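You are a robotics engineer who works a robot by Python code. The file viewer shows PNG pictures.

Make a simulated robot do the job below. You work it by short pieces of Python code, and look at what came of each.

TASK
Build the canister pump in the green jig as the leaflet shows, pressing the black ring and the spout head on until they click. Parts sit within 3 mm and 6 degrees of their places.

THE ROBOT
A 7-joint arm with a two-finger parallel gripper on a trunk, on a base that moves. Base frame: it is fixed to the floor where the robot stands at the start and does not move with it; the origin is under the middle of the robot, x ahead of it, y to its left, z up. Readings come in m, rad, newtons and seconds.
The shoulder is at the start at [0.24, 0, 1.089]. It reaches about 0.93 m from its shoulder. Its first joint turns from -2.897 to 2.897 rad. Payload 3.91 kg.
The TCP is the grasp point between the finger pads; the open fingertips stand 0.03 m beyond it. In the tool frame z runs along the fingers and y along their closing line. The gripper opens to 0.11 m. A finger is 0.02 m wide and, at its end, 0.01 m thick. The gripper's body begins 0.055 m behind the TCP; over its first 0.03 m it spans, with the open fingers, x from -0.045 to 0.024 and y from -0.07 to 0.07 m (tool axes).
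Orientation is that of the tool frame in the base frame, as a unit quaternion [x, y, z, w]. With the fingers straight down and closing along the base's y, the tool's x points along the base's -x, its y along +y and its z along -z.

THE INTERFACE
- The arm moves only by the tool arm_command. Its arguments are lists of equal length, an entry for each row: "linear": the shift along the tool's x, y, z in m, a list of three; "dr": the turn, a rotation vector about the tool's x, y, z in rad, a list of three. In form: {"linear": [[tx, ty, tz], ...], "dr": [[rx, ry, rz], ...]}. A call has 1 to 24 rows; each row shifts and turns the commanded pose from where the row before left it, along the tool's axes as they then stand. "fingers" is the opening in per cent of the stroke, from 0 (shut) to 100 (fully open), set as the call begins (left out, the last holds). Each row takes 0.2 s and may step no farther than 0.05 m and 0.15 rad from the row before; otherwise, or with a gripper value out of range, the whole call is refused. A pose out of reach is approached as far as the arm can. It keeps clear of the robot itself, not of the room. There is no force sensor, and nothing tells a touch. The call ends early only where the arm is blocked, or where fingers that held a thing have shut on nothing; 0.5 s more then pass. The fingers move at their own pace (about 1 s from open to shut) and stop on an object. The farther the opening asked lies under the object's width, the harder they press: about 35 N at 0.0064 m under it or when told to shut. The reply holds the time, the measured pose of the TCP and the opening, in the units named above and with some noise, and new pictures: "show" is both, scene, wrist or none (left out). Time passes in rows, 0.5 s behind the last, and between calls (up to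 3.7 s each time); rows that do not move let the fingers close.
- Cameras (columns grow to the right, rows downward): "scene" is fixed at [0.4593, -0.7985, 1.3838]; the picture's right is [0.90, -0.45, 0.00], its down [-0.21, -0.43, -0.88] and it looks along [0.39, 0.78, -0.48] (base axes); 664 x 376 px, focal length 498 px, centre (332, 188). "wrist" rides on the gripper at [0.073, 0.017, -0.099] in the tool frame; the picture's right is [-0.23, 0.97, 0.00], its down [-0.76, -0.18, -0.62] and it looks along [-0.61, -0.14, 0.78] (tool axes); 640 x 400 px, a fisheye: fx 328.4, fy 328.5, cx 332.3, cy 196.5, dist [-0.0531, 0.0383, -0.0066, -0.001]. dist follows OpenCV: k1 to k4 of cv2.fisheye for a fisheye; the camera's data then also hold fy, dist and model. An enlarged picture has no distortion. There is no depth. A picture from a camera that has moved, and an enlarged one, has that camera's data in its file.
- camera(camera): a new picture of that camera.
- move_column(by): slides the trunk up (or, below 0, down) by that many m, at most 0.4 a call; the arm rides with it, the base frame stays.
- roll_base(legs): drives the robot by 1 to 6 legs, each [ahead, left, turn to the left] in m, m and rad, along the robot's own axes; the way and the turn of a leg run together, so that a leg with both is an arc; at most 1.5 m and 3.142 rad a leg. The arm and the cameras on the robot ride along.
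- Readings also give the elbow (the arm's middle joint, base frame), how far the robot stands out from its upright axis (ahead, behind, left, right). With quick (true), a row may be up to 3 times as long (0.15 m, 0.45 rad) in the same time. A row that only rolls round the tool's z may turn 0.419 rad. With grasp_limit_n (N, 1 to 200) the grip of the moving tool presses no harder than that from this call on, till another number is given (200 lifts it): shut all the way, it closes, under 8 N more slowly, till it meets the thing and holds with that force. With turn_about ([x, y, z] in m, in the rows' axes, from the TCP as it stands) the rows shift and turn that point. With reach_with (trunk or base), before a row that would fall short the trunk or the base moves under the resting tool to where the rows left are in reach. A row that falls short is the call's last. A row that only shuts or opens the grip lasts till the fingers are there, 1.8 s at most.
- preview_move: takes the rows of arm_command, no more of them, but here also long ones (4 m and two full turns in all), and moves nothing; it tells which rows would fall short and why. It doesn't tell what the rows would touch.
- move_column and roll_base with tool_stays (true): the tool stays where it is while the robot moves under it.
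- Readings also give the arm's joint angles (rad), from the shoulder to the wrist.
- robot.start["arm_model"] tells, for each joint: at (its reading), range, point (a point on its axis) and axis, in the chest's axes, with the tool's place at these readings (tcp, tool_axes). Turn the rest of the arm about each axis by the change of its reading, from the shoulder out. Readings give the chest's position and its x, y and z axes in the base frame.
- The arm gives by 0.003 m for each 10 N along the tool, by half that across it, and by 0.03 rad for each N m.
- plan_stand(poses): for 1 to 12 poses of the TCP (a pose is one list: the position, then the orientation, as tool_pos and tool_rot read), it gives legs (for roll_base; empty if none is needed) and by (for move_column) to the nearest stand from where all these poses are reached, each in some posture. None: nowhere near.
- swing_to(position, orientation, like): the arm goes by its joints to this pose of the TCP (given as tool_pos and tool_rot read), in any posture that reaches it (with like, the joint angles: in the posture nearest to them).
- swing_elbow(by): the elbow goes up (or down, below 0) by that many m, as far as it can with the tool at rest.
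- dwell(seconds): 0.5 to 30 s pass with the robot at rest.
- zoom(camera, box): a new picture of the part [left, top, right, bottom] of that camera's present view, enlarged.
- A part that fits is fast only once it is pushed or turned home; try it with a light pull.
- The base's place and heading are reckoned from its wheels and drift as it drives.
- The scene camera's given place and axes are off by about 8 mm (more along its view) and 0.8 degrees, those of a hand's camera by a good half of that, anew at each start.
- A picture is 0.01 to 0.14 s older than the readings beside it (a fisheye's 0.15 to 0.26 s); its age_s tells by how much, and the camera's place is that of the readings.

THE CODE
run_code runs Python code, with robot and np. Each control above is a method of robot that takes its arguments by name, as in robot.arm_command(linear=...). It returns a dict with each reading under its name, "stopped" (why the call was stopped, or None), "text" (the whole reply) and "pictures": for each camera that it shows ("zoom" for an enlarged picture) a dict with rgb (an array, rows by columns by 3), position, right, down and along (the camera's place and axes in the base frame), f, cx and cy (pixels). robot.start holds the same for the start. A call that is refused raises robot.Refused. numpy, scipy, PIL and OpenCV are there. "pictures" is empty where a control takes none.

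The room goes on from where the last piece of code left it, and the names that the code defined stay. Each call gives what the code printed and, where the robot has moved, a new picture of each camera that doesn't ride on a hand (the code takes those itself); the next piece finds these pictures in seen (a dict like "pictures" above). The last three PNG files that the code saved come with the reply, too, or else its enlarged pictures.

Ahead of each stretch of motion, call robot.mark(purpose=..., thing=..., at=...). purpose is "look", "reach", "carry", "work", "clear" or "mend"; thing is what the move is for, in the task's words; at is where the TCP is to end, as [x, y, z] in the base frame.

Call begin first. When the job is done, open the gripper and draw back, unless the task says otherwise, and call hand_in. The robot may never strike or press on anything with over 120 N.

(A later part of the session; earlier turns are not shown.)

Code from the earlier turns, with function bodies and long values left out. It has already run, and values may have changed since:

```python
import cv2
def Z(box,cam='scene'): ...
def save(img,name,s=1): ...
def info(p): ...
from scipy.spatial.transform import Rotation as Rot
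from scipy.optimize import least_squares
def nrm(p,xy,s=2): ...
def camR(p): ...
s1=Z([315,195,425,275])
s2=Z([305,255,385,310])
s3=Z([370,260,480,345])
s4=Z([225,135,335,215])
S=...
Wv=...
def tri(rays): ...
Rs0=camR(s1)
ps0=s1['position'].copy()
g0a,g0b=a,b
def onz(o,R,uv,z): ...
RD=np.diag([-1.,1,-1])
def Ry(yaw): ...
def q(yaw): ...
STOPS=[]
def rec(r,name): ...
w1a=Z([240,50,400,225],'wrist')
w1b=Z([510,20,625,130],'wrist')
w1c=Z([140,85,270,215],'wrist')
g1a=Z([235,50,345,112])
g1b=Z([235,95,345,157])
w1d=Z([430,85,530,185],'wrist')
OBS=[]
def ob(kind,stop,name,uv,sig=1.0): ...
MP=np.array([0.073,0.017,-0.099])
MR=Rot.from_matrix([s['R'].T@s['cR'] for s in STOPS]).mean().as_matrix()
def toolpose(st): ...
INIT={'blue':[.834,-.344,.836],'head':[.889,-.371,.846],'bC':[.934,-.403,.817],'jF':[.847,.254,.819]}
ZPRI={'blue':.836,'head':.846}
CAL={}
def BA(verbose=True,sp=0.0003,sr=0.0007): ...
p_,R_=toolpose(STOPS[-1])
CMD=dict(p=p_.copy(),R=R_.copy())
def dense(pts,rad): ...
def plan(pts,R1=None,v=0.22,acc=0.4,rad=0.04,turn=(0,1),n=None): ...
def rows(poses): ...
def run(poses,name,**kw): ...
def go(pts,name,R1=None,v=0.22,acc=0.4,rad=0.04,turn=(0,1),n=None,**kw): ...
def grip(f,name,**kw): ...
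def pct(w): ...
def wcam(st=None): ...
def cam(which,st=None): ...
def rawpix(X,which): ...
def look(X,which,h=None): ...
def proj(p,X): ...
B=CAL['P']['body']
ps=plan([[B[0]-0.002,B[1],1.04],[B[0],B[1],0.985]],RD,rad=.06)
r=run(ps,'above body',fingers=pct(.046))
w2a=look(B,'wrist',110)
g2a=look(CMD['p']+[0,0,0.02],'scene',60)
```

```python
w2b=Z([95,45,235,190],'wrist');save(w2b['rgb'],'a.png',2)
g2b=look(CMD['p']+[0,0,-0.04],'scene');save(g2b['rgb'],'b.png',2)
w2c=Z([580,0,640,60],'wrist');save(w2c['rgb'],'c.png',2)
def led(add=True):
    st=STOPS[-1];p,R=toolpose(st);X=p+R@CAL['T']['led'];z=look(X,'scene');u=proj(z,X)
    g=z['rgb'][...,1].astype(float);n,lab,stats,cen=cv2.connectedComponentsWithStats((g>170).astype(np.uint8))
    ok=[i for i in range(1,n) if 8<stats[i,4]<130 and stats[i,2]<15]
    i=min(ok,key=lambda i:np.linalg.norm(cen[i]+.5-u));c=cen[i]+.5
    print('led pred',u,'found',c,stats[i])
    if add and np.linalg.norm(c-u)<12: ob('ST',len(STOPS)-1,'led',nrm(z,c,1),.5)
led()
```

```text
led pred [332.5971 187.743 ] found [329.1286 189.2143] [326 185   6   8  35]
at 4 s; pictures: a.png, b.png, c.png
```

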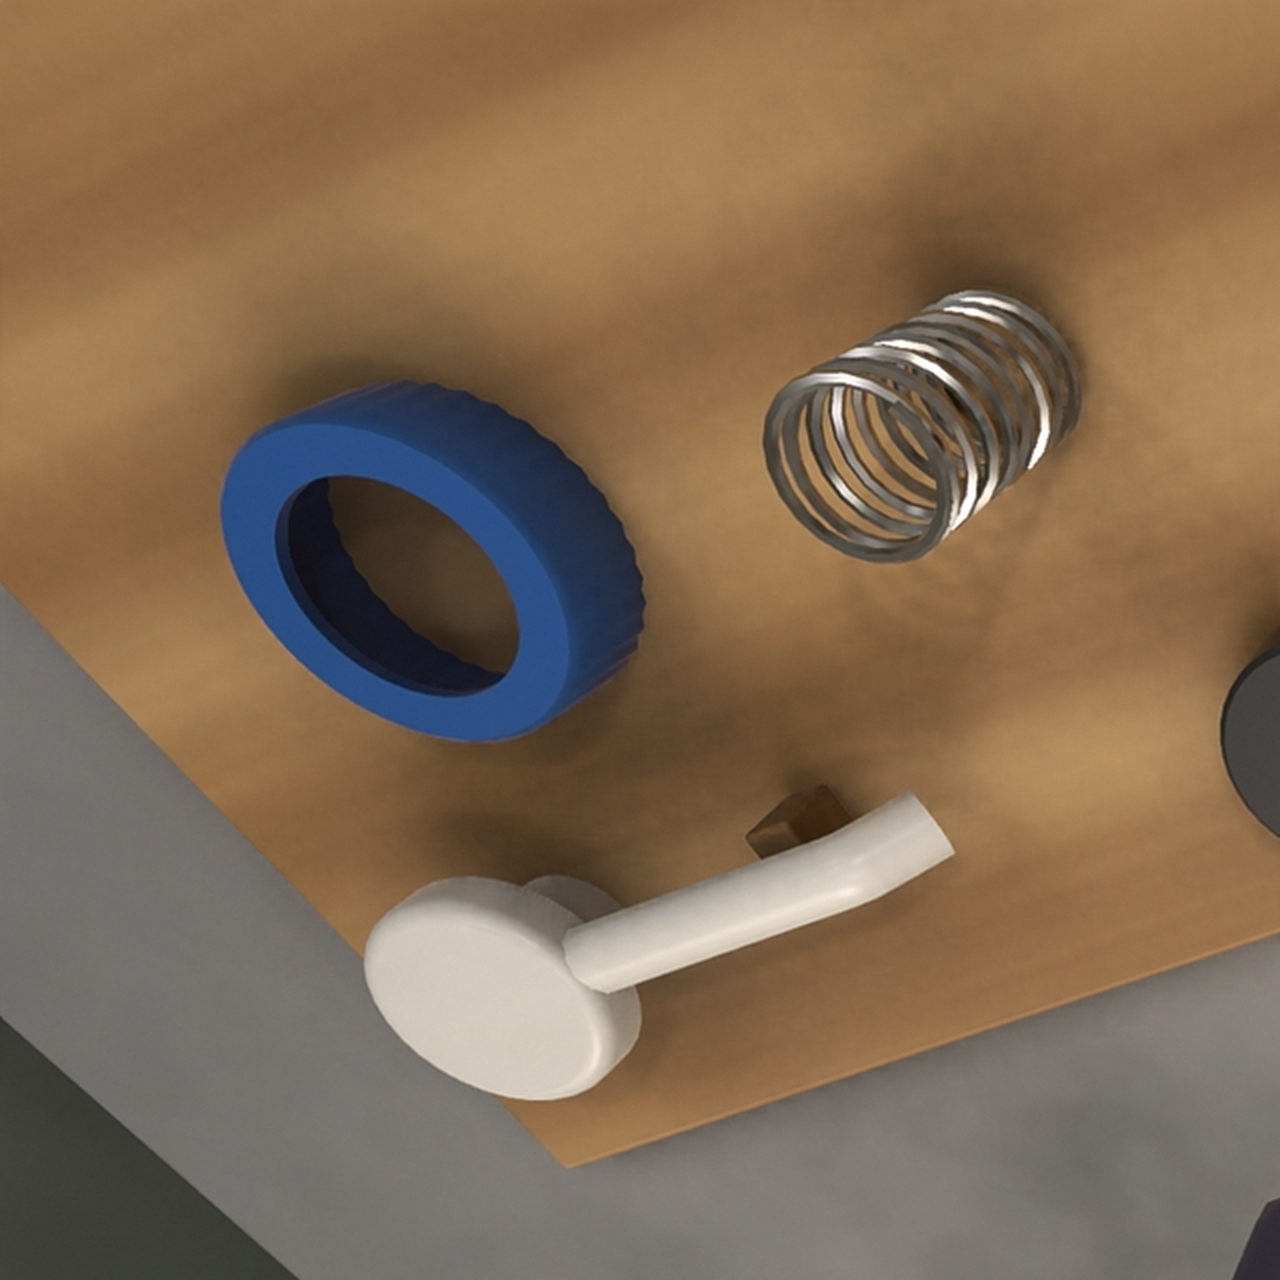

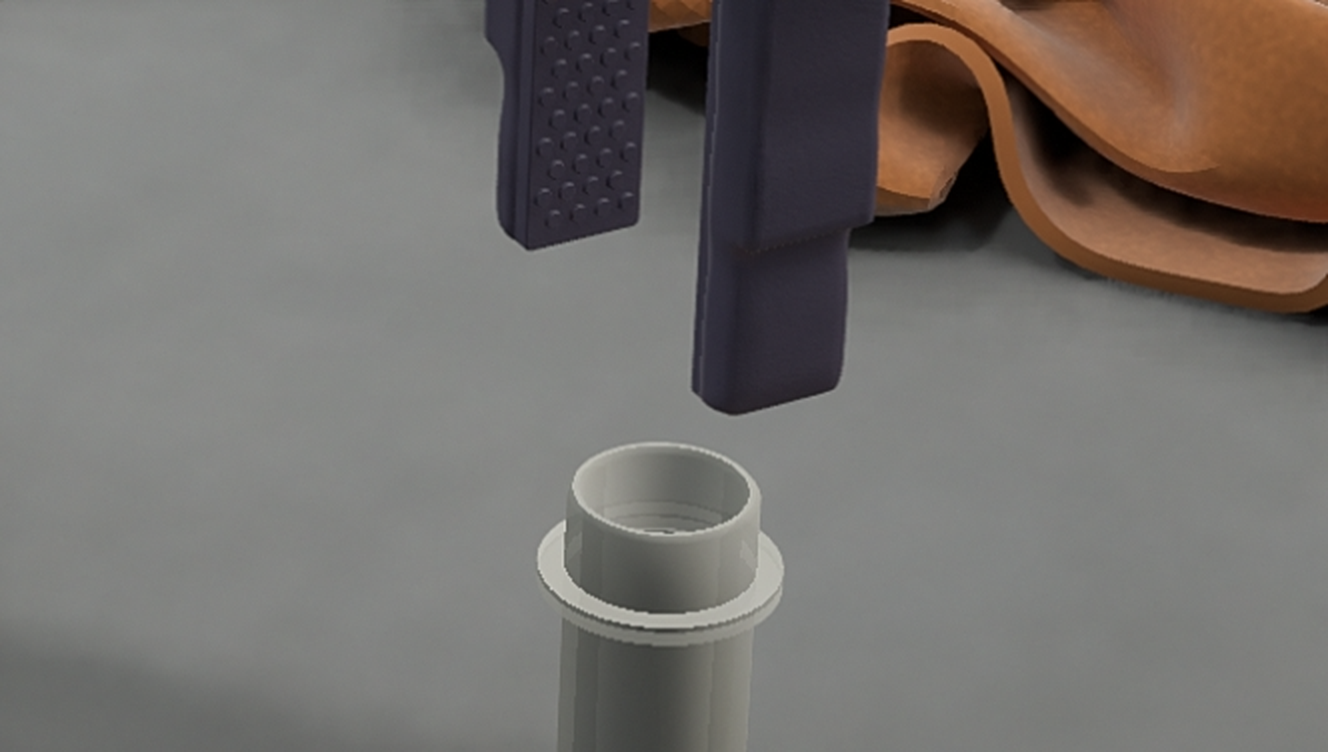

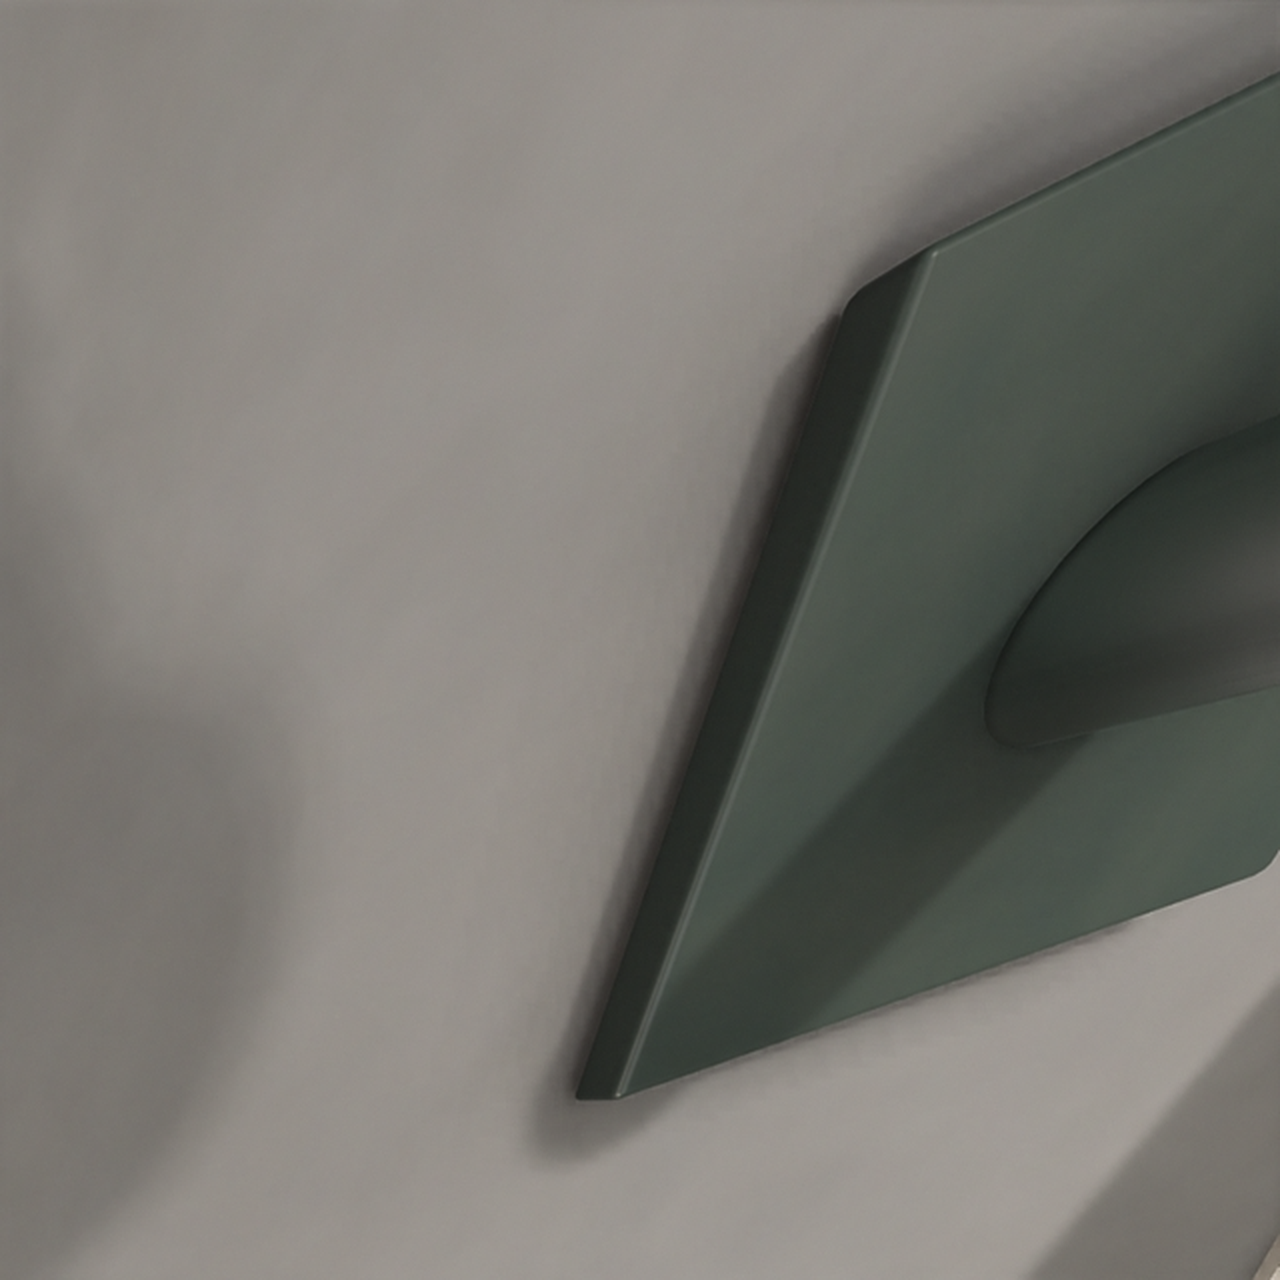

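```python
from scipy.ndimage import map_coordinates,gaussian_filter
def tag(p,which,stop): p['which']=which;p['stop']=stop;return p
for p in (s1,s2,s3,s4): tag(p,'scene',0)
for p in (w1a,w1b,w1c): tag(p,'wrist',1)
for p in (w2b,w2c): tag(p,'wrist',2)
def circ(c,r,th,R=np.eye(3)): return np.array(c)+r*np.stack([np.cos(th),np.sin(th),0*th],-1)@R.T
def back(p,uv,z):
    o,R=cam(p['which'],STOPS[p['stop']]);uv=np.atleast_2d(uv)
    d=np.c_[(uv[:,0]-p['cx'])/p['f'],(uv[:,1]-p['cy'])/p['f'],np.ones(len(uv))]@R.T
    return o+d*((z-o[2])/d[:,2])[:,None]
def fitc(p,c,r,pol=0,arc=(0,360),win=(5,3,2),fixr=False,px=None):
    # arc in degrees, 0 = side facing the camera; pol +1: brighter outside
    c=np.array(c,float)
    if px is not None: c=back(p,np.array(px)/2,c[2])[0]
    o,_=cam(p['which'],STOPS[p['stop']]);a0=np.arctan2(o[1]-c[1],o[0]-c[0])
    arcs=arc if isinstance(arc,list) else [arc]
    th=a0+np.radians(np.concatenate([np.arange(a,b,2.) for a,b in arcs]))
    im=gaussian_filter(p['rgb'].astype(float),(.7,.7,0))
    for wn in win:
        U=proj(p,circ(c,r,th));Tg=proj(p,circ(c,r,th+.01))-U;Nn=np.c_[Tg[:,1],-Tg[:,0]];Nn/=np.linalg.norm(Nn,axis=1)[:,None]
        Nn*=np.sign(((U-proj(p,c))*Nn).sum(1))[:,None]
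        t=np.arange(-wn,wn+.01,.1);Q=U[:,None]+Nn[:,None]*t[None,:,None]
        V=np.stack([map_coordinates(im[...,k],[Q[...,1]-.5,Q[...,0]-.5],order=3,mode='nearest') for k in range(3)],-1)
        G=np.gradient(V,axis=1);g=np.linalg.norm(G,axis=2) if pol==0 else pol*G.sum(2)
        j=g.argmax(1);ok=(j>0)&(j<len(t)-1)&(g.max(1)>.25*np.median(g.max(1)));E=Q[np.arange(len(j)),j][ok]
        X=back(p,E,c[2])[:,:2]
        sc=(((proj(p,circ(c,r+1e-4,th))-U)*Nn).sum(1)/1e-4)[ok]
        f=least_squares(lambda x:np.r_[(np.linalg.norm(X-x[:2],axis=1)-(r if fixr else x[2]))*sc,(x[2]-r)*10],[c[0],c[1],r],loss='cauchy',f_scale=.4,x_scale=1e-3)
        c[:2]=f.x[:2];r=r if fixr else f.x[2]
    p.setdefault('draw',[]).append((c.copy(),r,E))
    print(f"   fit {p['which']} c={c} r={r*1000:.2f} inl={np.mean(np.abs(f.fun)<.6)*ok.mean():.2f}")
    return c,r
def show(p,name,circles=(),s=2,pts=(),gain=1):
    im=cv2.resize(np.clip(255*(p['rgb']/255.)**(1/gain),0,255).astype(np.uint8),None,fx=s,fy=s,interpolation=cv2.INTER_CUBIC)
    th=np.radians(np.arange(0,360,6.))
    for c,r,E in p.get('draw',[]):
        for u in proj(p,circ(c,r,th)): cv2.circle(im,tuple(int(v) for v in np.round((u*s-.5)*16)),16,(255,0,0),-1,cv2.LINE_AA,4)
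    for cr in circles:
        for u in proj(p,circ(cr[0],cr[1],th)): cv2.circle(im,tuple(int(v) for v in np.round((u*s-.5)*16)),16,(0,255,0),-1,cv2.LINE_AA,4)
    for X in pts: cv2.drawMarker(im,tuple(int(v) for v in np.round(proj(p,X)*s-.5)),(0,255,255),cv2.MARKER_CROSS,9,1)
    save(im,name)
def obc(p,name,r,sig=.7,replace=True,**kw):
    print(name,end='');c,r=fitc(p,kw.pop('c',CAL['P'].get(name)),r,**kw);uv=nrm(p,proj(p,c),1)
    kind,stp=('S',None) if p['which']=='scene' else ('W',p['stop'])
    OBS[:]=[o for o in OBS if o[:3]!=(kind,stp,name)];ob(kind,stp,name,uv,sig)
obc(w2a,'body',.0115,px=(641,724),pol=1);obc(w2a,'black',.0054,px=(188,678));obc(w2a,'pist',.0042,px=(581,133));obc(w2a,'hold',.0185,px=(638,512),arc=(-100,100))
obc(w2b,'blue',.013,c=[0,0,.828],px=(398,588),pol=1)
obc(w1b,'jig',.013,px=(767,909),pol=1);obc(w1a,'body',.0115,px=(790,1177),pol=1);obc(w1a,'black',.0054,px=(425,1000),pol=1);obc(w1a,'tube',.0037,px=(650,434),pol=1);obc(w1a,'pist',.0042,px=(753,794),pol=-1)
obc(s4,'jig',.013,px=(577,104),pol=1);obc(g2b,'body',.0115,px=(661,490),pol=1);obc(s3,'black',.0054,px=(496,105),pol=1);obc(s2,'tube',.0037,px=(482,139),pol=1);obc(s3,'blue',.013,c=[0,0,.828],px=(607,535),pol=1)
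ob('W',2,'bB',nrm(w2a,(956,555)),1.5)
for k,xy,sg in [('bC',(567,1168),1.5),('head',(481,1003),3),('spring',(858,467),3)]: ob('W',2,k,nrm(w2b,xy),sg)
ob('W',2,'jN',nrm(w2c,(934,253)),5);ob('W',2,'jR',nrm(w2c,(619,1099)),4)
ob('WT',2,'pad++',nrm(w2a,(895,719)),2);ob('WT',2,'pad+-',nrm(w2a,(356,837)),2);ob('WT',2,'pad--',nrm(w2a,(425,1014)),2)
ob('ST',2,'pad++',nrm(g2b,(528,250)),1.5);ob('ST',2,'pad-+',nrm(g2b,(640,223)),1.5)
ZPRI.clear()
show(w2a,'a.png');show(g2b,'b.png');show(w2b,'c.png')
BA(sp=.0005)
```

```text
body   fit wrist c=[ 0.8735 -0.1543  0.9253] r=11.86 inl=0.67
black   fit wrist c=[ 0.8931 -0.2363  0.8236] r=6.43 inl=1.00
pist   fit wrist c=[ 0.8256 -0.1491  0.8833] r=4.96 inl=0.88
hold   fit wrist c=[ 0.8728 -0.1537  0.8599] r=18.03 inl=0.33
blue   fit wrist c=[ 0.8383 -0.3474  0.828 ] r=14.86 inl=0.47
jig   fit wrist c=[0.8026 0.1827 0.9202] r=15.04 inl=1.00
body   fit wrist c=[ 0.8732 -0.1545  0.9253] r=12.55 inl=0.99
black   fit wrist c=[ 0.8921 -0.2362  0.8236] r=6.38 inl=1.00
tube   fit wrist c=[ 0.7839 -0.1575  0.8226] r=3.83 inl=1.00
pist   fit wrist c=[ 0.8253 -0.1492  0.8833] r=5.15 inl=0.75
jig   fit scene c=[0.8022 0.183  0.9202] r=14.82 inl=1.00
body   fit scene c=[ 0.8728 -0.1546  0.9253] r=12.54 inl=0.93
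black   fit scene c=[ 0.8919 -0.2364  0.8236] r=6.36 inl=1.00
tube   fit scene c=[ 0.7837 -0.1577  0.8226] r=3.83 inl=1.00
blue   fit scene c=[ 0.8376 -0.3494  0.828 ] r=14.93 inl=1.00
cost 64.55249081468475 88
s [-0.008  -0.0082  0.0007 -0.002   0.0002 -0.0132] +- [1.8 2.1 2.1 1.9 1.7 1.8]
w [-0.003  -0.0028  0.0064 -0.0029  0.002   0.0056] +- [0.3 0.3 0.6 1.8 1.8 1.6]
b0 [ 0.0008  0.0017 -0.0061] +- [1.  1.4 1.5]
pad [0.0097 0.0007 0.0299] +- [0.1 0.2 0.5]
('P', 'bA') [ 0.7423 -0.1222  0.8078] +- [0.6 0.5 1. ]
('P', 'bB') [ 0.9095 -0.1065  0.8077] +- [0.8 0.6 1. ]
('P', 'bC') [ 0.9387 -0.4124  0.8077] +- [1. 1. 1.]
('P', 'ball') [ 0.7671 -0.2325  0.8158] +- [0.6 0.6 1. ]
('P', 'black') [ 0.8939 -0.2374  0.8221] +- [0.7 0.6 1. ]
('P', 'blue') [ 0.839  -0.3501  0.8256] +- [0.7 0.8 1. ]
('P', 'body') [ 0.8742 -0.1547  0.9245] +- [0.5 0.4 0.8]
('P', 'head') [ 0.8951 -0.3774  0.8349] +- [0.9 0.9 1. ]
('P', 'hold') [ 0.8736 -0.1543  0.8588] +- [0.6 0.5 0.9]
('P', 'jF') [0.8562 0.2489 0.8126] +- [1.  1.6 1.1]
('P', 'jL') [0.7385 0.2369 0.8125] +- [0.8 1.3 1.1]
('P', 'jN') [0.7507 0.1189 0.8125] +- [0.7 0.9 1.1]
('P', 'jR') [0.868  0.131  0.8125] +- [0.8 1.  1.1]
('P', 'jig') [0.8034 0.1837 0.9191] +- [0.7 1.1 0.9]
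('P', 'pist') [ 0.8261 -0.1494  0.8822] +- [0.5 0.4 0.9]
('P', 'spring') [ 0.8354 -0.2642  0.8564] +- [0.7 0.7 1.1]
('P', 'tube') [ 0.7847 -0.158   0.821 ] +- [0.6 0.5 1. ]
('T', 'led') [ 0.0061 -0.055  -0.0867] +- [0.5 0.9 0.7]
('st', 0) [ 0.      0.     -0.0003  0.0003  0.0001 -0.0001] +- [0.5 0.5 0.4 0.7 0.6 0.7]
('st', 1) [-0.0002  0.0003  0.0004 -0.0003  0.0003  0.0002] +- [0.4 0.4 0.3 0.6 0.5 0.6]
('st', 2) [ 0.0002 -0.0003 -0.0001 -0.0001 -0.0004  0.0001] +- [0.4 0.4 0.4 0.6 0.6 0.6]
  res ('S', None, 'pist') [ 1.8158 -0.3298]
  res ('S', None, 'hold') [-2.772  -0.0009]
at 4 s; pictures: a.png, b.png, c.png
```

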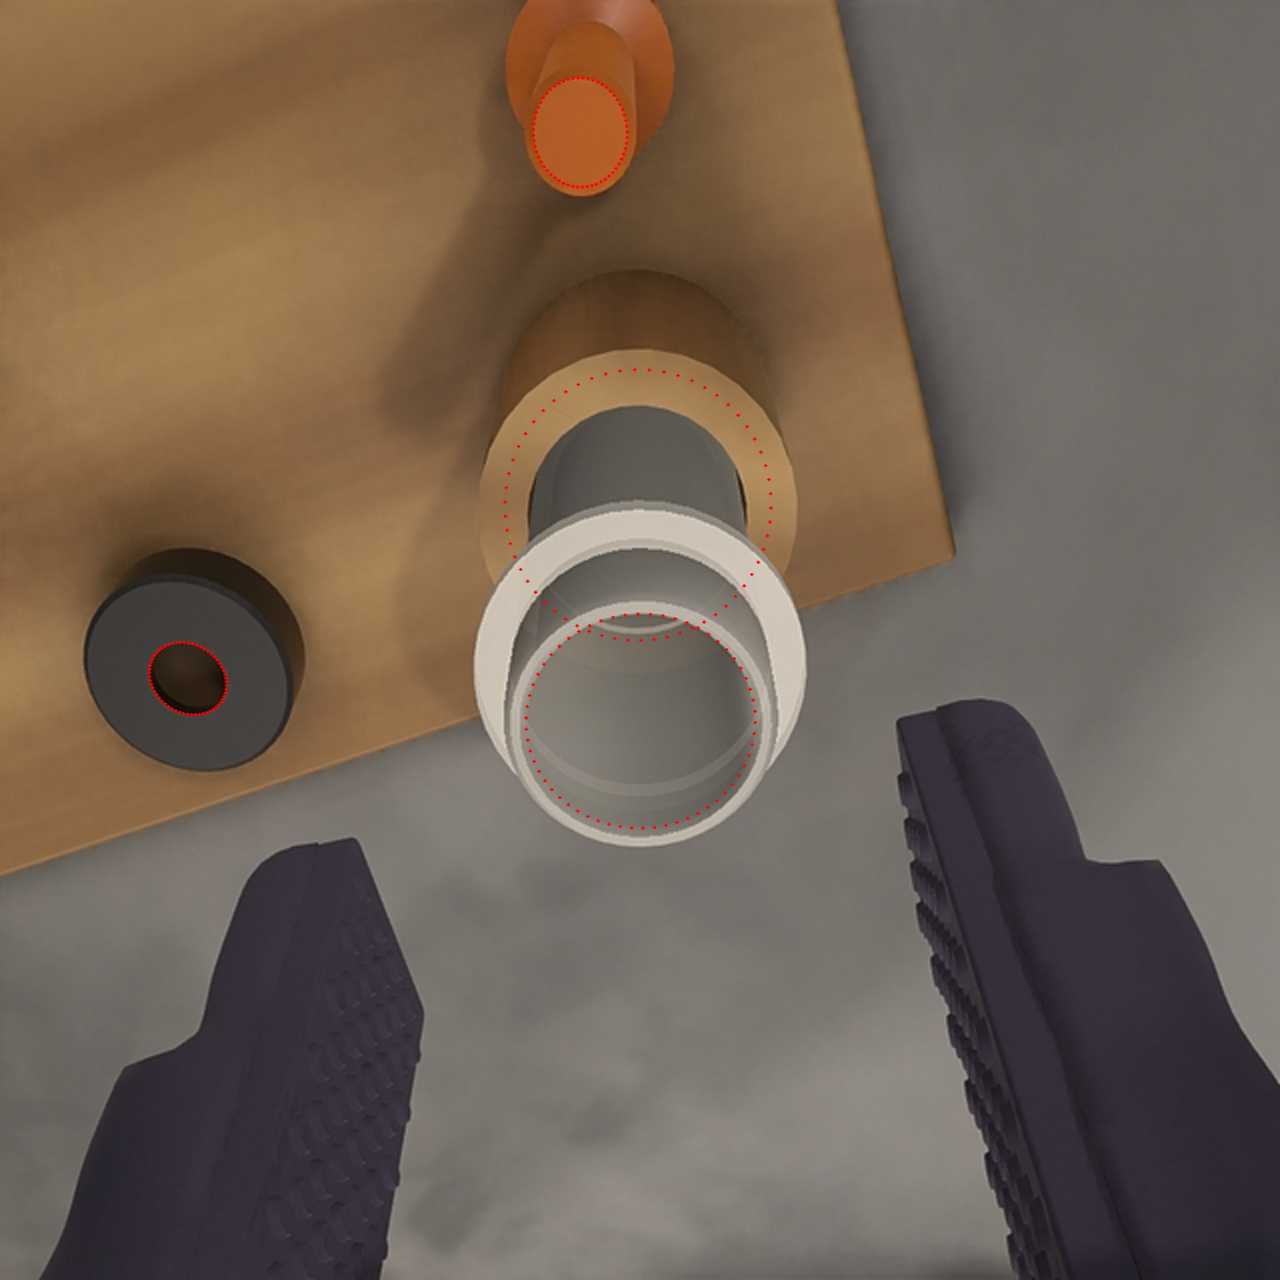

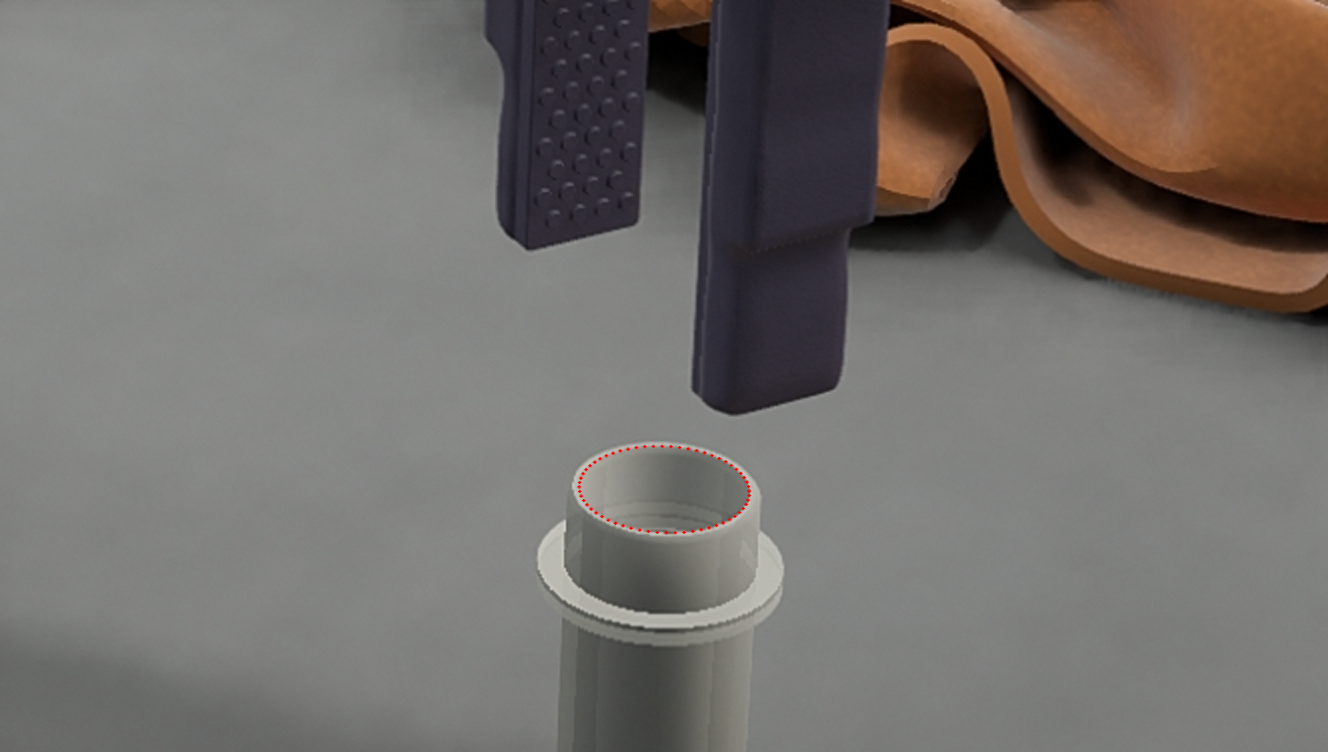

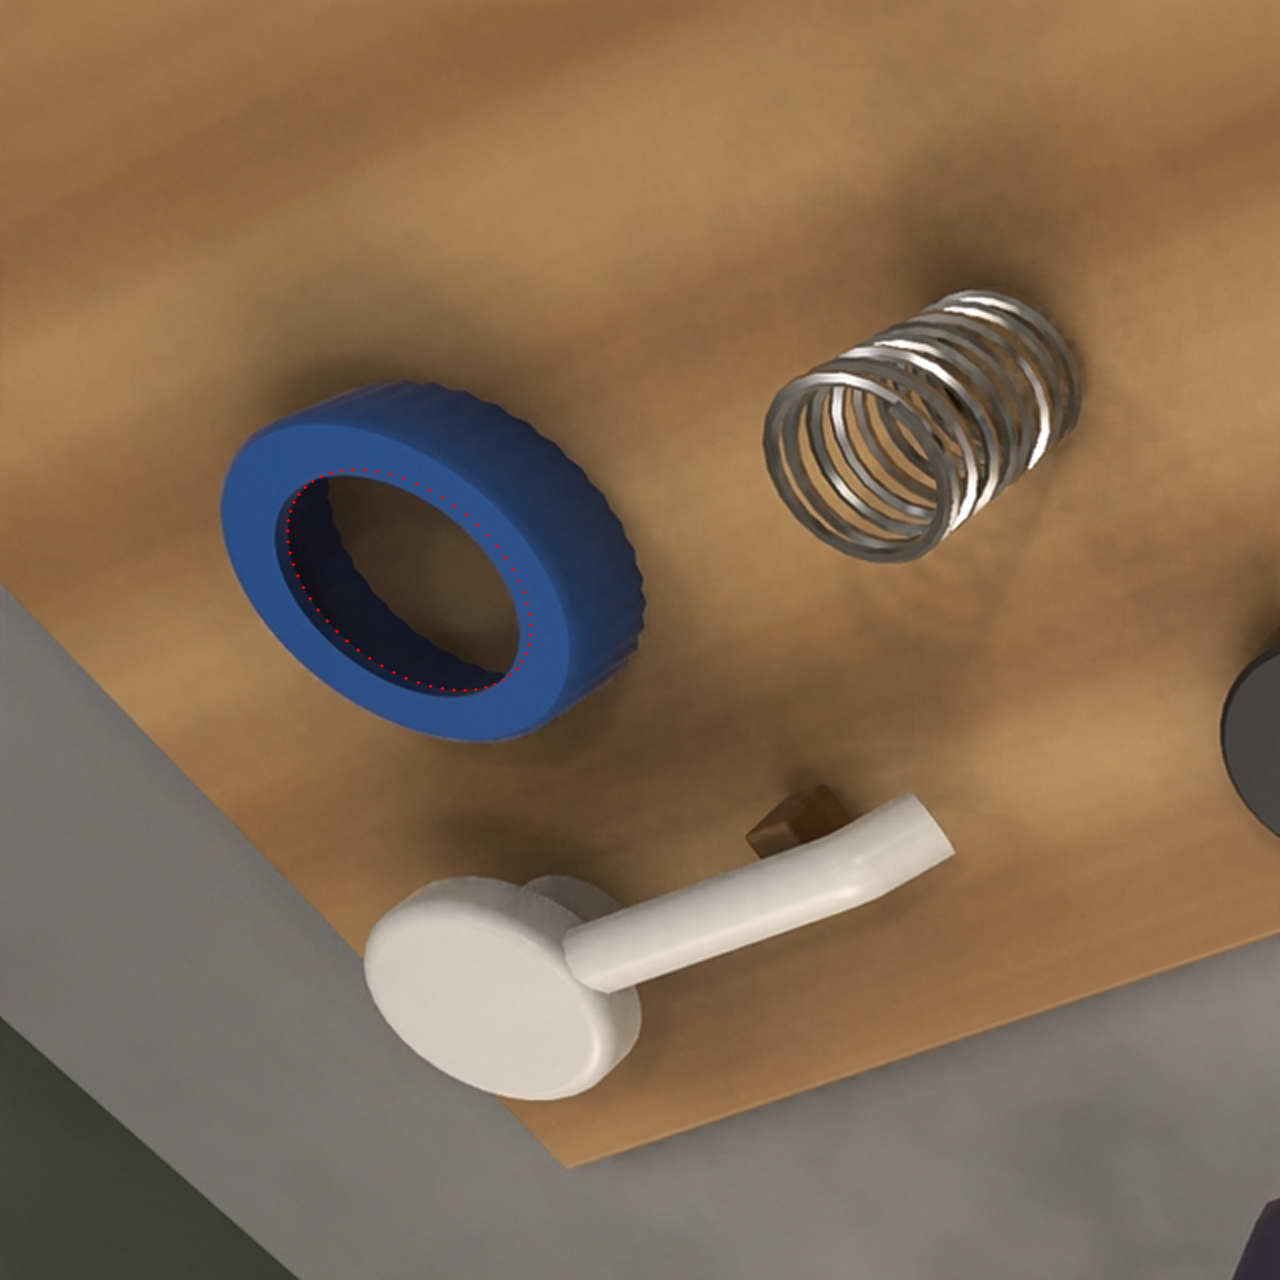

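```python
for p in (w2a,w2b,g2b,s1,s2,s3,s4): p['draw']=[]
obc(w2a,'body',.0126,pol=1);obc(w2a,'hold',.0215,arc=(-100,100));obc(w2b,'blue',.015,px=(398,586),pol=1);obc(s1,'hold',.0152,pol=1,arc=(-100,100));obc(w1a,'hold',.0215,arc=(-100,100))
BA(False,sp=.0005)
for k,v in CAL['P'].items(): print(k,v)
def zr(p,c,xy):
    # height and radius of a silhouette point about a vertical axis through c
    o,R=cam(p['which'],STOPS[p['stop']]);d=R@np.r_[nrm(p,xy),1];t=((np.array(c)-o)[:2]@d[:2])/(d[:2]@d[:2]);X=o+t*d
    e=(X-np.array(c))[:2];return round(X[2],4),round(float((e[0]*d[1]-e[1]*d[0])/np.linalg.norm(d[:2]))*1000,2)
def zf(p,c,r,xy):
    # height of a point on the near side of a cylinder of radius r
    o,R=cam(p['which'],STOPS[p['stop']]);d=R@np.r_[nrm(p,xy),1];n=np.linalg.norm(d[:2]);t=((np.array(c)-o)[:2]@d[:2])/n**2
    e=np.linalg.norm((o+t*d-np.array(c))[:2]);t-=np.sqrt(max(r*r-e*e,0))/n;return round((o+t*d)[2],4)
P=CAL['P']
print('neck',zr(g2b,P['body'],(566,530)),zr(g2b,P['body'],(760,530)),'flange',zr(g2b,P['body'],(537,562)),zr(g2b,P['body'],(784,570)),'barrel',zr(g2b,P['body'],(559,700)),zr(g2b,P['body'],(752,700)))
print('flange top z',zf(g2b,P['body'],.0143,(660,613)),'flange bottom',zf(g2b,P['body'],.018,(660,646)))
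print('pist',zr(s1,P['pist'],(440,450)),zr(s1,P['pist'],(500,450)),zr(s2,P['pist'],(635,25)),zr(s2,P['pist'],(802,30)),zf(s1,P['pist'],.0115,(466,604)),zf(s1,P['pist'],.011,(466,656)))
print('spring',zr(s3,P['spring'],(278,125)),zr(s3,P['spring'],(392,133)),zr(s3,P['spring'],(267,320)),zr(s3,P['spring'],(376,328)))
print('black',zr(s3,P['black'],(406,120)),zr(s3,P['black'],(582,130)),zf(s3,P['black'],.0175,(493,212)))
print('blue',zr(s3,P['blue'],(475,570)),zr(s3,P['blue'],(733,590)),zf(s3,P['blue'],.0225,(600,705)))
print('head',zr(s3,P['head'],(858,500)),zr(s3,P['head'],(1067,520)),zr(s3,P['head'],(892,590)),zr(s3,P['head'],(1000,610)),zf(s3,P['head'],.018,(955,601)),zf(s3,P['head'],.0095,(943,636)))
print('ball',zr(s2,P['ball'],(575,542)),zr(s2,P['ball'],(685,542)))
print('jig',zr(s4,P['jig'],(501,104)),zr(s4,P['jig'],(653,104)))
show(w2a,'a.png')
```

```text
body   fit wrist c=[ 0.8745 -0.1545  0.9245] r=12.52 inl=0.70
hold   fit wrist c=[ 0.8745 -0.1543  0.8588] r=21.82 inl=0.89
blue   fit wrist c=[ 0.839  -0.352   0.8256] r=15.12 inl=0.97
hold   fit scene c=[ 0.8743 -0.1546  0.8588] r=15.04 inl=0.96
hold   fit wrist c=[ 0.8744 -0.1548  0.8588] r=21.84 inl=0.82
bA [ 0.7423 -0.1224  0.808 ]
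bB [ 0.9093 -0.1065  0.808 ]
bC [ 0.9388 -0.4125  0.8079]
ball [ 0.7672 -0.2326  0.8159]
black [ 0.8938 -0.2374  0.8222]
blue [ 0.8389 -0.3512  0.8269]
body [ 0.8745 -0.1547  0.9245]
head [ 0.8953 -0.3776  0.8352]
hold [ 0.8745 -0.1546  0.8589]
jF [0.8558 0.2487 0.8127]
jL [0.7383 0.2366 0.8126]
jN [0.7506 0.1187 0.8127]
jR [0.8678 0.1309 0.8127]
jig [0.8032 0.1835 0.9193]
pist [ 0.8259 -0.1494  0.8825]
spring [ 0.8353 -0.2642  0.8566]
tube [ 0.7848 -0.1581  0.8211]
neck (np.float64(0.9167), -14.34) (np.float64(0.9184), 14.52) flange (np.float64(0.9109), -18.49) (np.float64(0.9118), 18.43) barrel (np.float64(0.8865), -14.38) (np.float64(0.8884), 14.8)
flange top z 0.9117 flange bottom 0.9082
pist (np.float64(0.8519), -5.88) (np.float64(0.8523), 5.89) (np.float64(0.82), -11.61) (np.float64(0.8199), 11.32) 0.8232 0.8101
spring (np.float64(0.8567), -10.31) (np.float64(0.8572), 11.09) (np.float64(0.8088), -10.15) (np.float64(0.8094), 10.89)
black (np.float64(0.8162), -17.76) (np.float64(0.8188), 17.56) 0.8091
blue (np.float64(0.8143), -22.52) (np.float64(0.8195), 22.6) 0.8084
head (np.float64(0.8281), -17.4) (np.float64(0.8342), 18.16) (np.float64(0.8086), -9.25) (np.float64(0.8098), 9.65) 0.826 0.8094
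ball (np.float64(0.8158), -6.74) (np.float64(0.8161), 6.96)
jig (np.float64(0.9206), -18.14) (np.float64(0.9185), 18.46)
at 4 s; pictures: a.png
```

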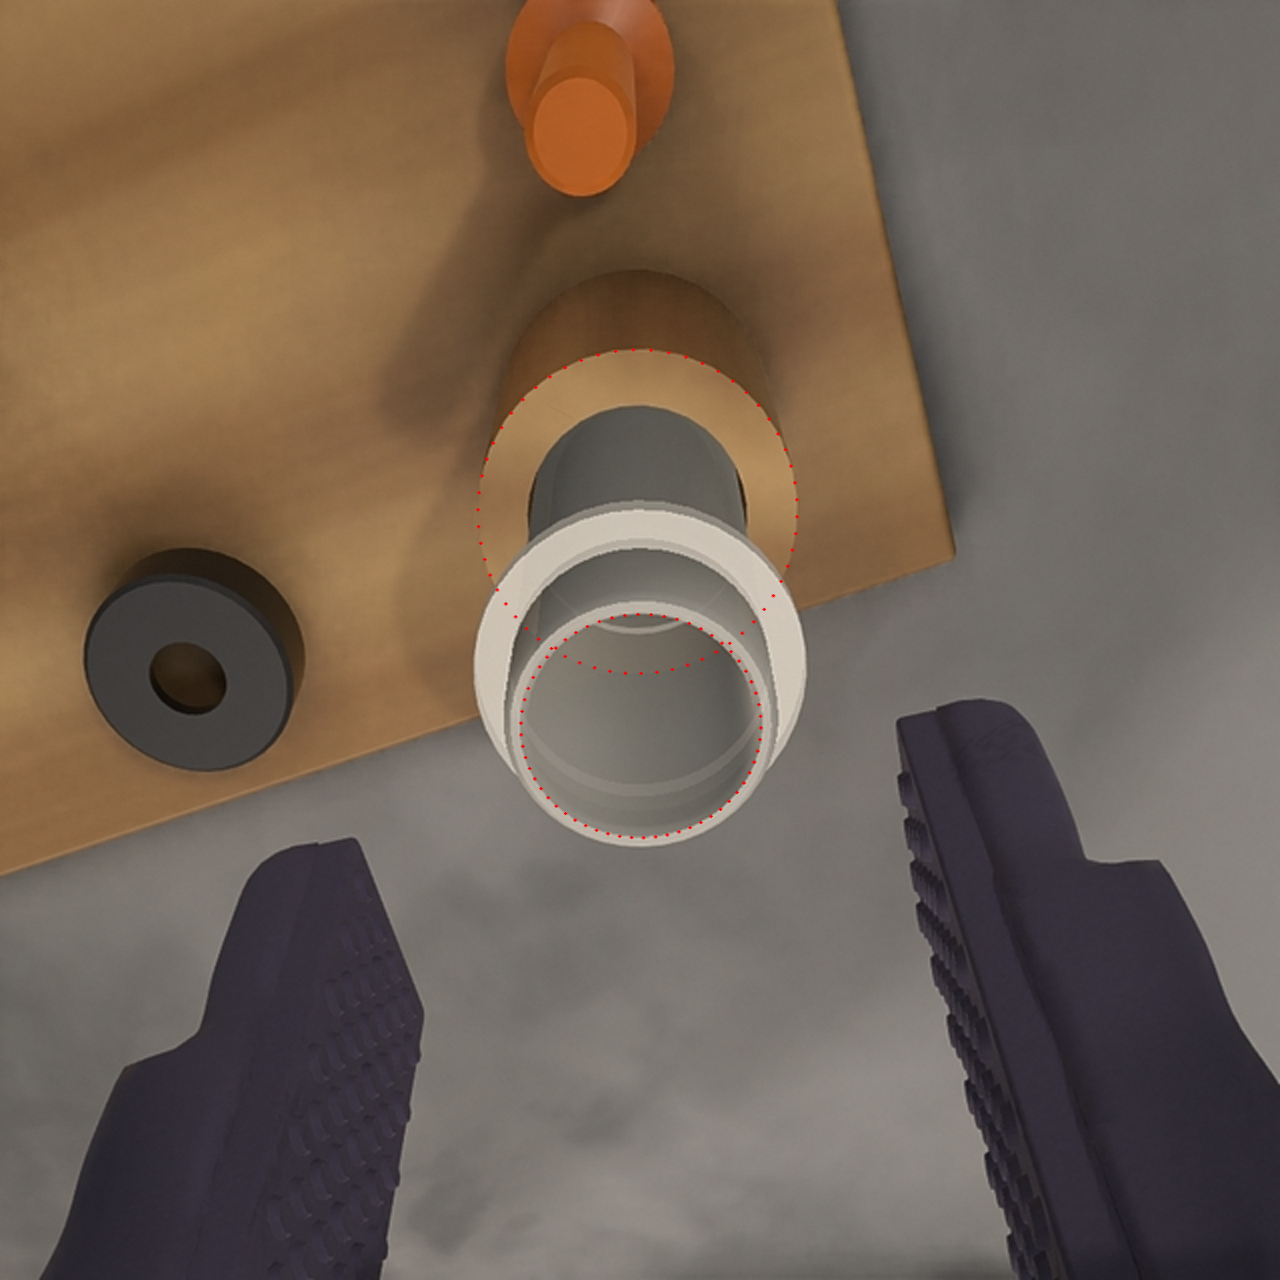

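```python
def off(st=None):
    st=STOPS[-1] if st is None else st;return toolpose(st)[0]-st['cmd'][0]
r=go([[0.8736,-0.1550,0.9430]],'at body',acc=.2)
e=toolpose(STOPS[-1])[0]-np.r_[P['body'][:2],.9437];print('err',e)
if np.abs(e).max()<.0016:
    r=grip(0,'grip body',grasp_limit_n=30)
w=look(P['body'],'wrist',80);g=look(P['body'],'scene')
show(w,'a.png',[(P['body'],.01255)]);show(g,'b.png',[(P['body'],.01255)]);led()
```

```text
[3] at body rows 5 t=5.3 stopped=None w=0.0455 cmd [ 0.8736 -0.155   0.943 ] | cam-cmd mm [1.69 0.88 0.18] read-cmd [1.1 3.7 0.3] rot mrad [-2.3  2.2 -5.4] q [-0.909, 1.679, 1.492, 1.92, 1.44, 1.609, 2.124] elbow [0.656, 0.137, 1.1303]
err [ 0.0008  0.0006 -0.0005]
[4] grip body rows 1 t=6.7 stopped=None w=0.028 cmd [ 0.8736 -0.155   0.943 ] | cam-cmd mm [ 0.55  0.89 -0.31] read-cmd [1.1 3.7 0.3] rot mrad [-0.3  3.   3. ] q [-0.909, 1.679, 1.492, 1.92, 1.44, 1.609, 2.115] elbow [0.656, 0.137, 1.1303]
led pred [334.648  185.7327] found [334.5 183. ] [331 179   7   8  34]
at 7 s; pictures: scene, a.png, b.png
```

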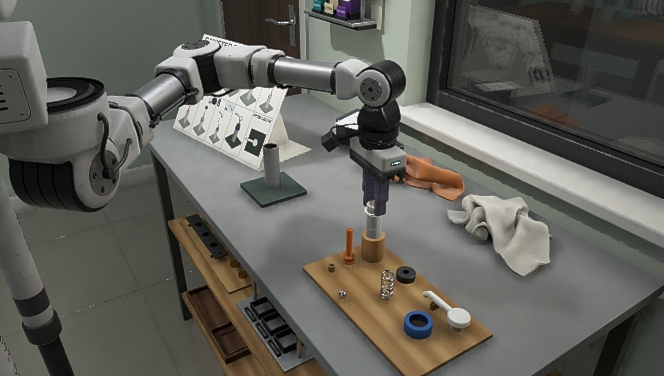

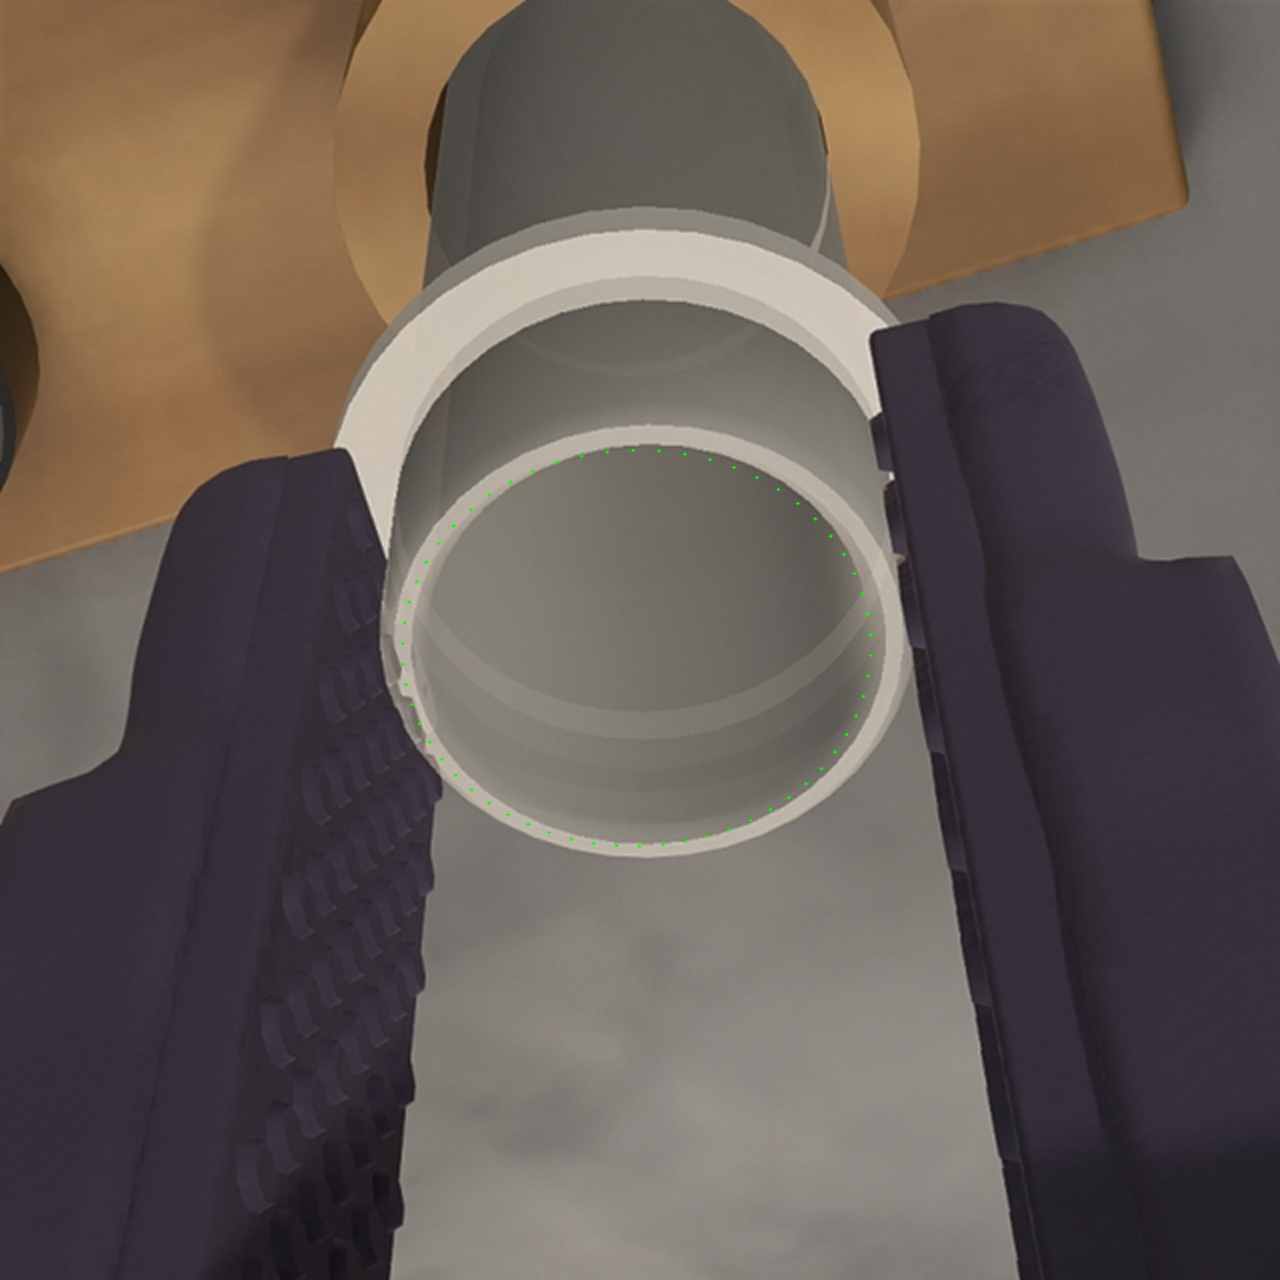

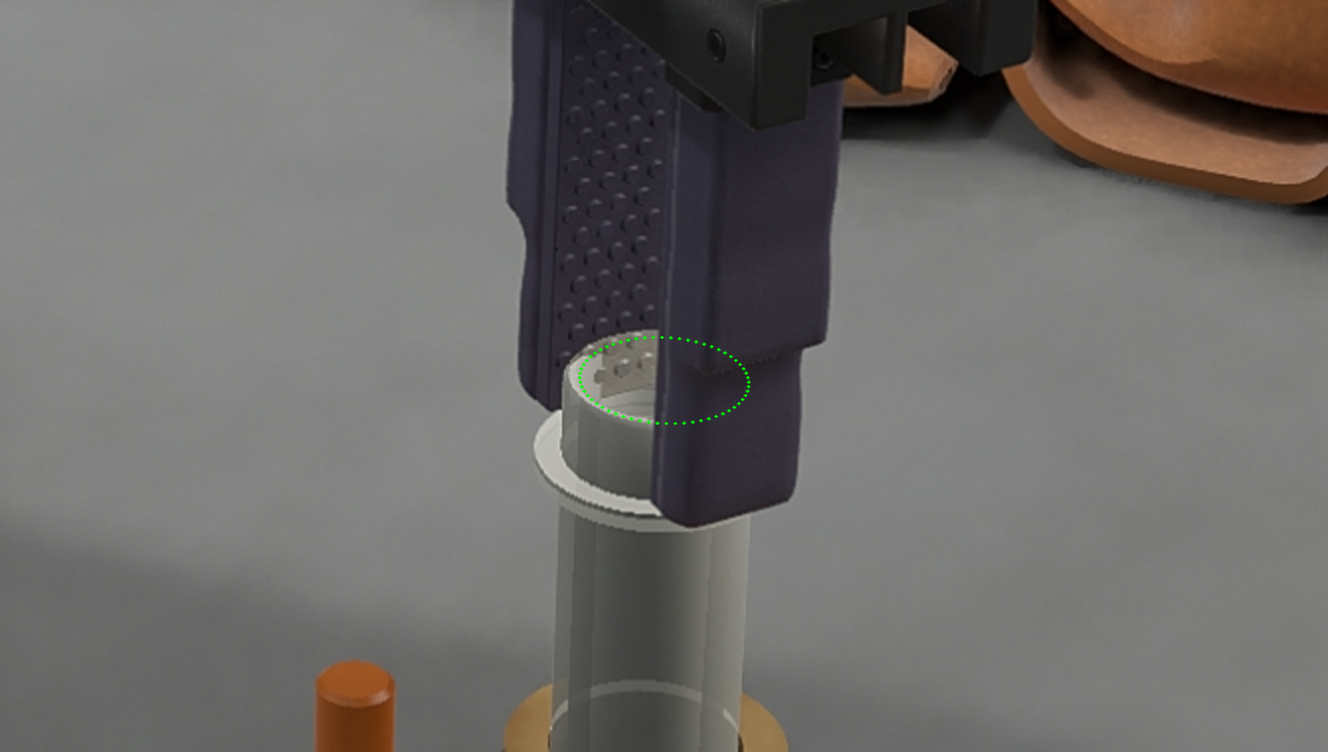

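```python
AM=robot.start['arm_model']
def FK(qq,chest=np.array([0.3075,-0.1229,1.0891]),yaw=-0.0059):
    R=np.eye(3);t=np.zeros(3)
    for qi,q0,pt,ax in zip(qq,AM['at'],AM['point'],AM['axis']):
        ax=np.array(ax)/np.linalg.norm(ax);Q=Rot.from_rotvec(ax*(qi-q0)).as_matrix();pt=np.array(pt)
        t=t+R@(pt-Q@pt);R=R@Q
    C=Rot.from_euler('z',yaw).as_matrix()
    return chest+C@(R@np.array(AM['tcp'])+t),C@R@np.array(AM['tool_axes']).T
def cmp(i0=1):
    for i,s in list(enumerate(STOPS))[i0:]:
        p,R=FK(s['q'],np.array(s['r']['chest position']));pc,Rc=toolpose(s);c=s.get('cmd',(pc,Rc))
        rv=lambda A:np.round(Rot.from_matrix(A@c[1].T).as_rotvec()*1000,1)
        print(i,s['name'],'fk',np.round((p-c[0])*1000,1),rv(R),'cam',np.round((pc-c[0])*1000,1),rv(Rc),'read',np.round((s['p']-c[0])*1000,1),rv(s['R']),s['r']['chest position'],np.round(CAL['st'].get(i,np.zeros(0))*1000,1))
cmp()
for i in range(3): print(robot.camera(camera='wrist')['pictures']['wrist']['position'])
w4=look(P['black'],'wrist',55);obc(w4,'black',.0064,win=(10,4,2));w4b=look(P['hold'],'wrist',55);obc(w4b,'hold',.0218,arc=(-110,110),win=(10,4,2))
w4c=look(P['blue'],'wrist',55);obc(w4c,'blue',.0151,pol=1,win=(10,4,2))
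ob('W',4,'bB',nrm(w,(1190,207)),2)
ob('WT',4,'pad++',nrm(w,(868,333)),2);ob('WT',4,'pad+-',nrm(w,(346,447)),2)
fitc(w,P['body']+[0,.0005,0],.01255,pol=1)
BA(sp=.0005,sr=.001)
```

```text
1 rolled fk [-1.1  0.8  0.6] [-0.7  0.3  0.3] cam [0. 0. 0.] [0. 0. 0.] read [0.  0.6 1.1] [ 0.4 -0.2 -0. ] [0.3074, -0.1228, 1.089] [-0.1  0.3  0.4 -0.3  0.3  0.3]
2 above body fk [-0.   2.4  0.4] [ 0.9  2.2 -3.3] cam [0.8 0.5 0.8] [-1.7  2.  -6.4] read [0.5 2.5 0.6] [ 0.  2. -6.] [0.3075, -0.1229, 1.0891] [ 0.1 -0.3 -0.1 -0.1 -0.4 -0.1]
3 at body fk [-0.5  1.7  0.4] [ 0.3  2.6 -6. ] cam [1.7 0.9 0.2] [-2.3  2.2 -5.4] read [1.1 3.7 0.3] [-2.  4. -4.] [0.3076, -0.123, 1.0891] []
4 grip body fk [-0.5  1.7  0.4] [0.3 2.6 3. ] cam [ 0.6  0.9 -0.3] [-0.3  3.   3. ] read [1.1 3.7 0.3] [-0.  2.  4.] [0.3076, -0.123, 1.0891] []
[ 0.8014 -0.1373  1.0419]
[ 0.8014 -0.1373  1.0419]
[ 0.8014 -0.1373  1.0419]
black   fit wrist c=[ 0.8936 -0.2376  0.8222] r=6.49 inl=0.99
hold   fit wrist c=[ 0.8744 -0.1548  0.8589] r=21.84 inl=0.78
blue   fit wrist c=[ 0.8387 -0.3512  0.8269] r=15.02 inl=0.99
   fit wrist c=[ 0.8744 -0.1541  0.9245] r=12.66 inl=0.70
cost 41.11953666362204 102
s [-0.007  -0.0089  0.0019 -0.0028  0.0014 -0.0123] +- [1.8 1.8 1.9 1.7 1.6 1.7]
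w [-0.003  -0.0027  0.0063 -0.0022  0.0022  0.0055] +- [0.3 0.3 0.6 1.7 1.7 1.5]
b0 [ 0.0006  0.0013 -0.0057] +- [0.9 1.5 1.6]
pad [0.0097 0.0007 0.0299] +- [0.1 0.1 0.5]
('P', 'bA') [ 0.7422 -0.1225  0.8077] +- [0.5 0.5 0.9]
('P', 'bB') [ 0.9095 -0.1066  0.8077] +- [0.7 0.5 0.9]
('P', 'bC') [ 0.9388 -0.4129  0.8077] +- [0.8 0.8 0.9]
('P', 'ball') [ 0.7671 -0.2328  0.8156] +- [0.5 0.5 0.9]
('P', 'black') [ 0.8938 -0.2376  0.8219] +- [0.6 0.5 0.9]
('P', 'blue') [ 0.8388 -0.3515  0.8267] +- [0.6 0.7 0.9]
('P', 'body') [ 0.8745 -0.1549  0.9243] +- [0.4 0.3 0.7]
('P', 'head') [ 0.8953 -0.3779  0.835 ] +- [0.7 0.8 0.9]
('P', 'hold') [ 0.8745 -0.1547  0.8586] +- [0.5 0.4 0.8]
('P', 'jF') [0.8558 0.2487 0.8122] +- [1.  1.5 1. ]
('P', 'jL') [0.7382 0.2368 0.8121] +- [0.8 1.2 1. ]
('P', 'jN') [0.7506 0.1188 0.8121] +- [0.6 0.8 1. ]
('P', 'jR') [0.868  0.131  0.8121] +- [0.7 0.8 1. ]
('P', 'jig') [0.8032 0.1836 0.9189] +- [0.7 1.  0.8]
('P', 'pist') [ 0.8259 -0.1495  0.8822] +- [0.4 0.3 0.8]
('P', 'spring') [ 0.8353 -0.2644  0.8564] +- [0.6 0.6 1. ]
('P', 'tube') [ 0.7847 -0.1583  0.8208] +- [0.5 0.4 0.9]
('T', 'led') [ 0.0058 -0.0554 -0.0872] +- [0.5 0.9 0.7]
('st', 0) [ 0.      0.     -0.0002  0.0006  0.0001 -0.0002] +- [0.5 0.5 0.4 0.9 0.8 1. ]
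('st', 1) [-0.0001  0.0003  0.0003 -0.0005  0.0003  0.0004] +- [0.4 0.4 0.3 0.8 0.7 0.7]
('st', 2) [ 0.0001 -0.0004 -0.0003 -0.0001 -0.0007 -0.0003] +- [0.3 0.3 0.3 0.8 0.7 0.7]
('st', 4) [ 0.0001  0.0002  0.0002 -0.0001  0.0003  0.0004] +- [0.3 0.3 0.4 0.9 0.8 0.8]
at 7 s; pictures: 057_zoom.png, 058_zoom.png, 059_zoom.png
```

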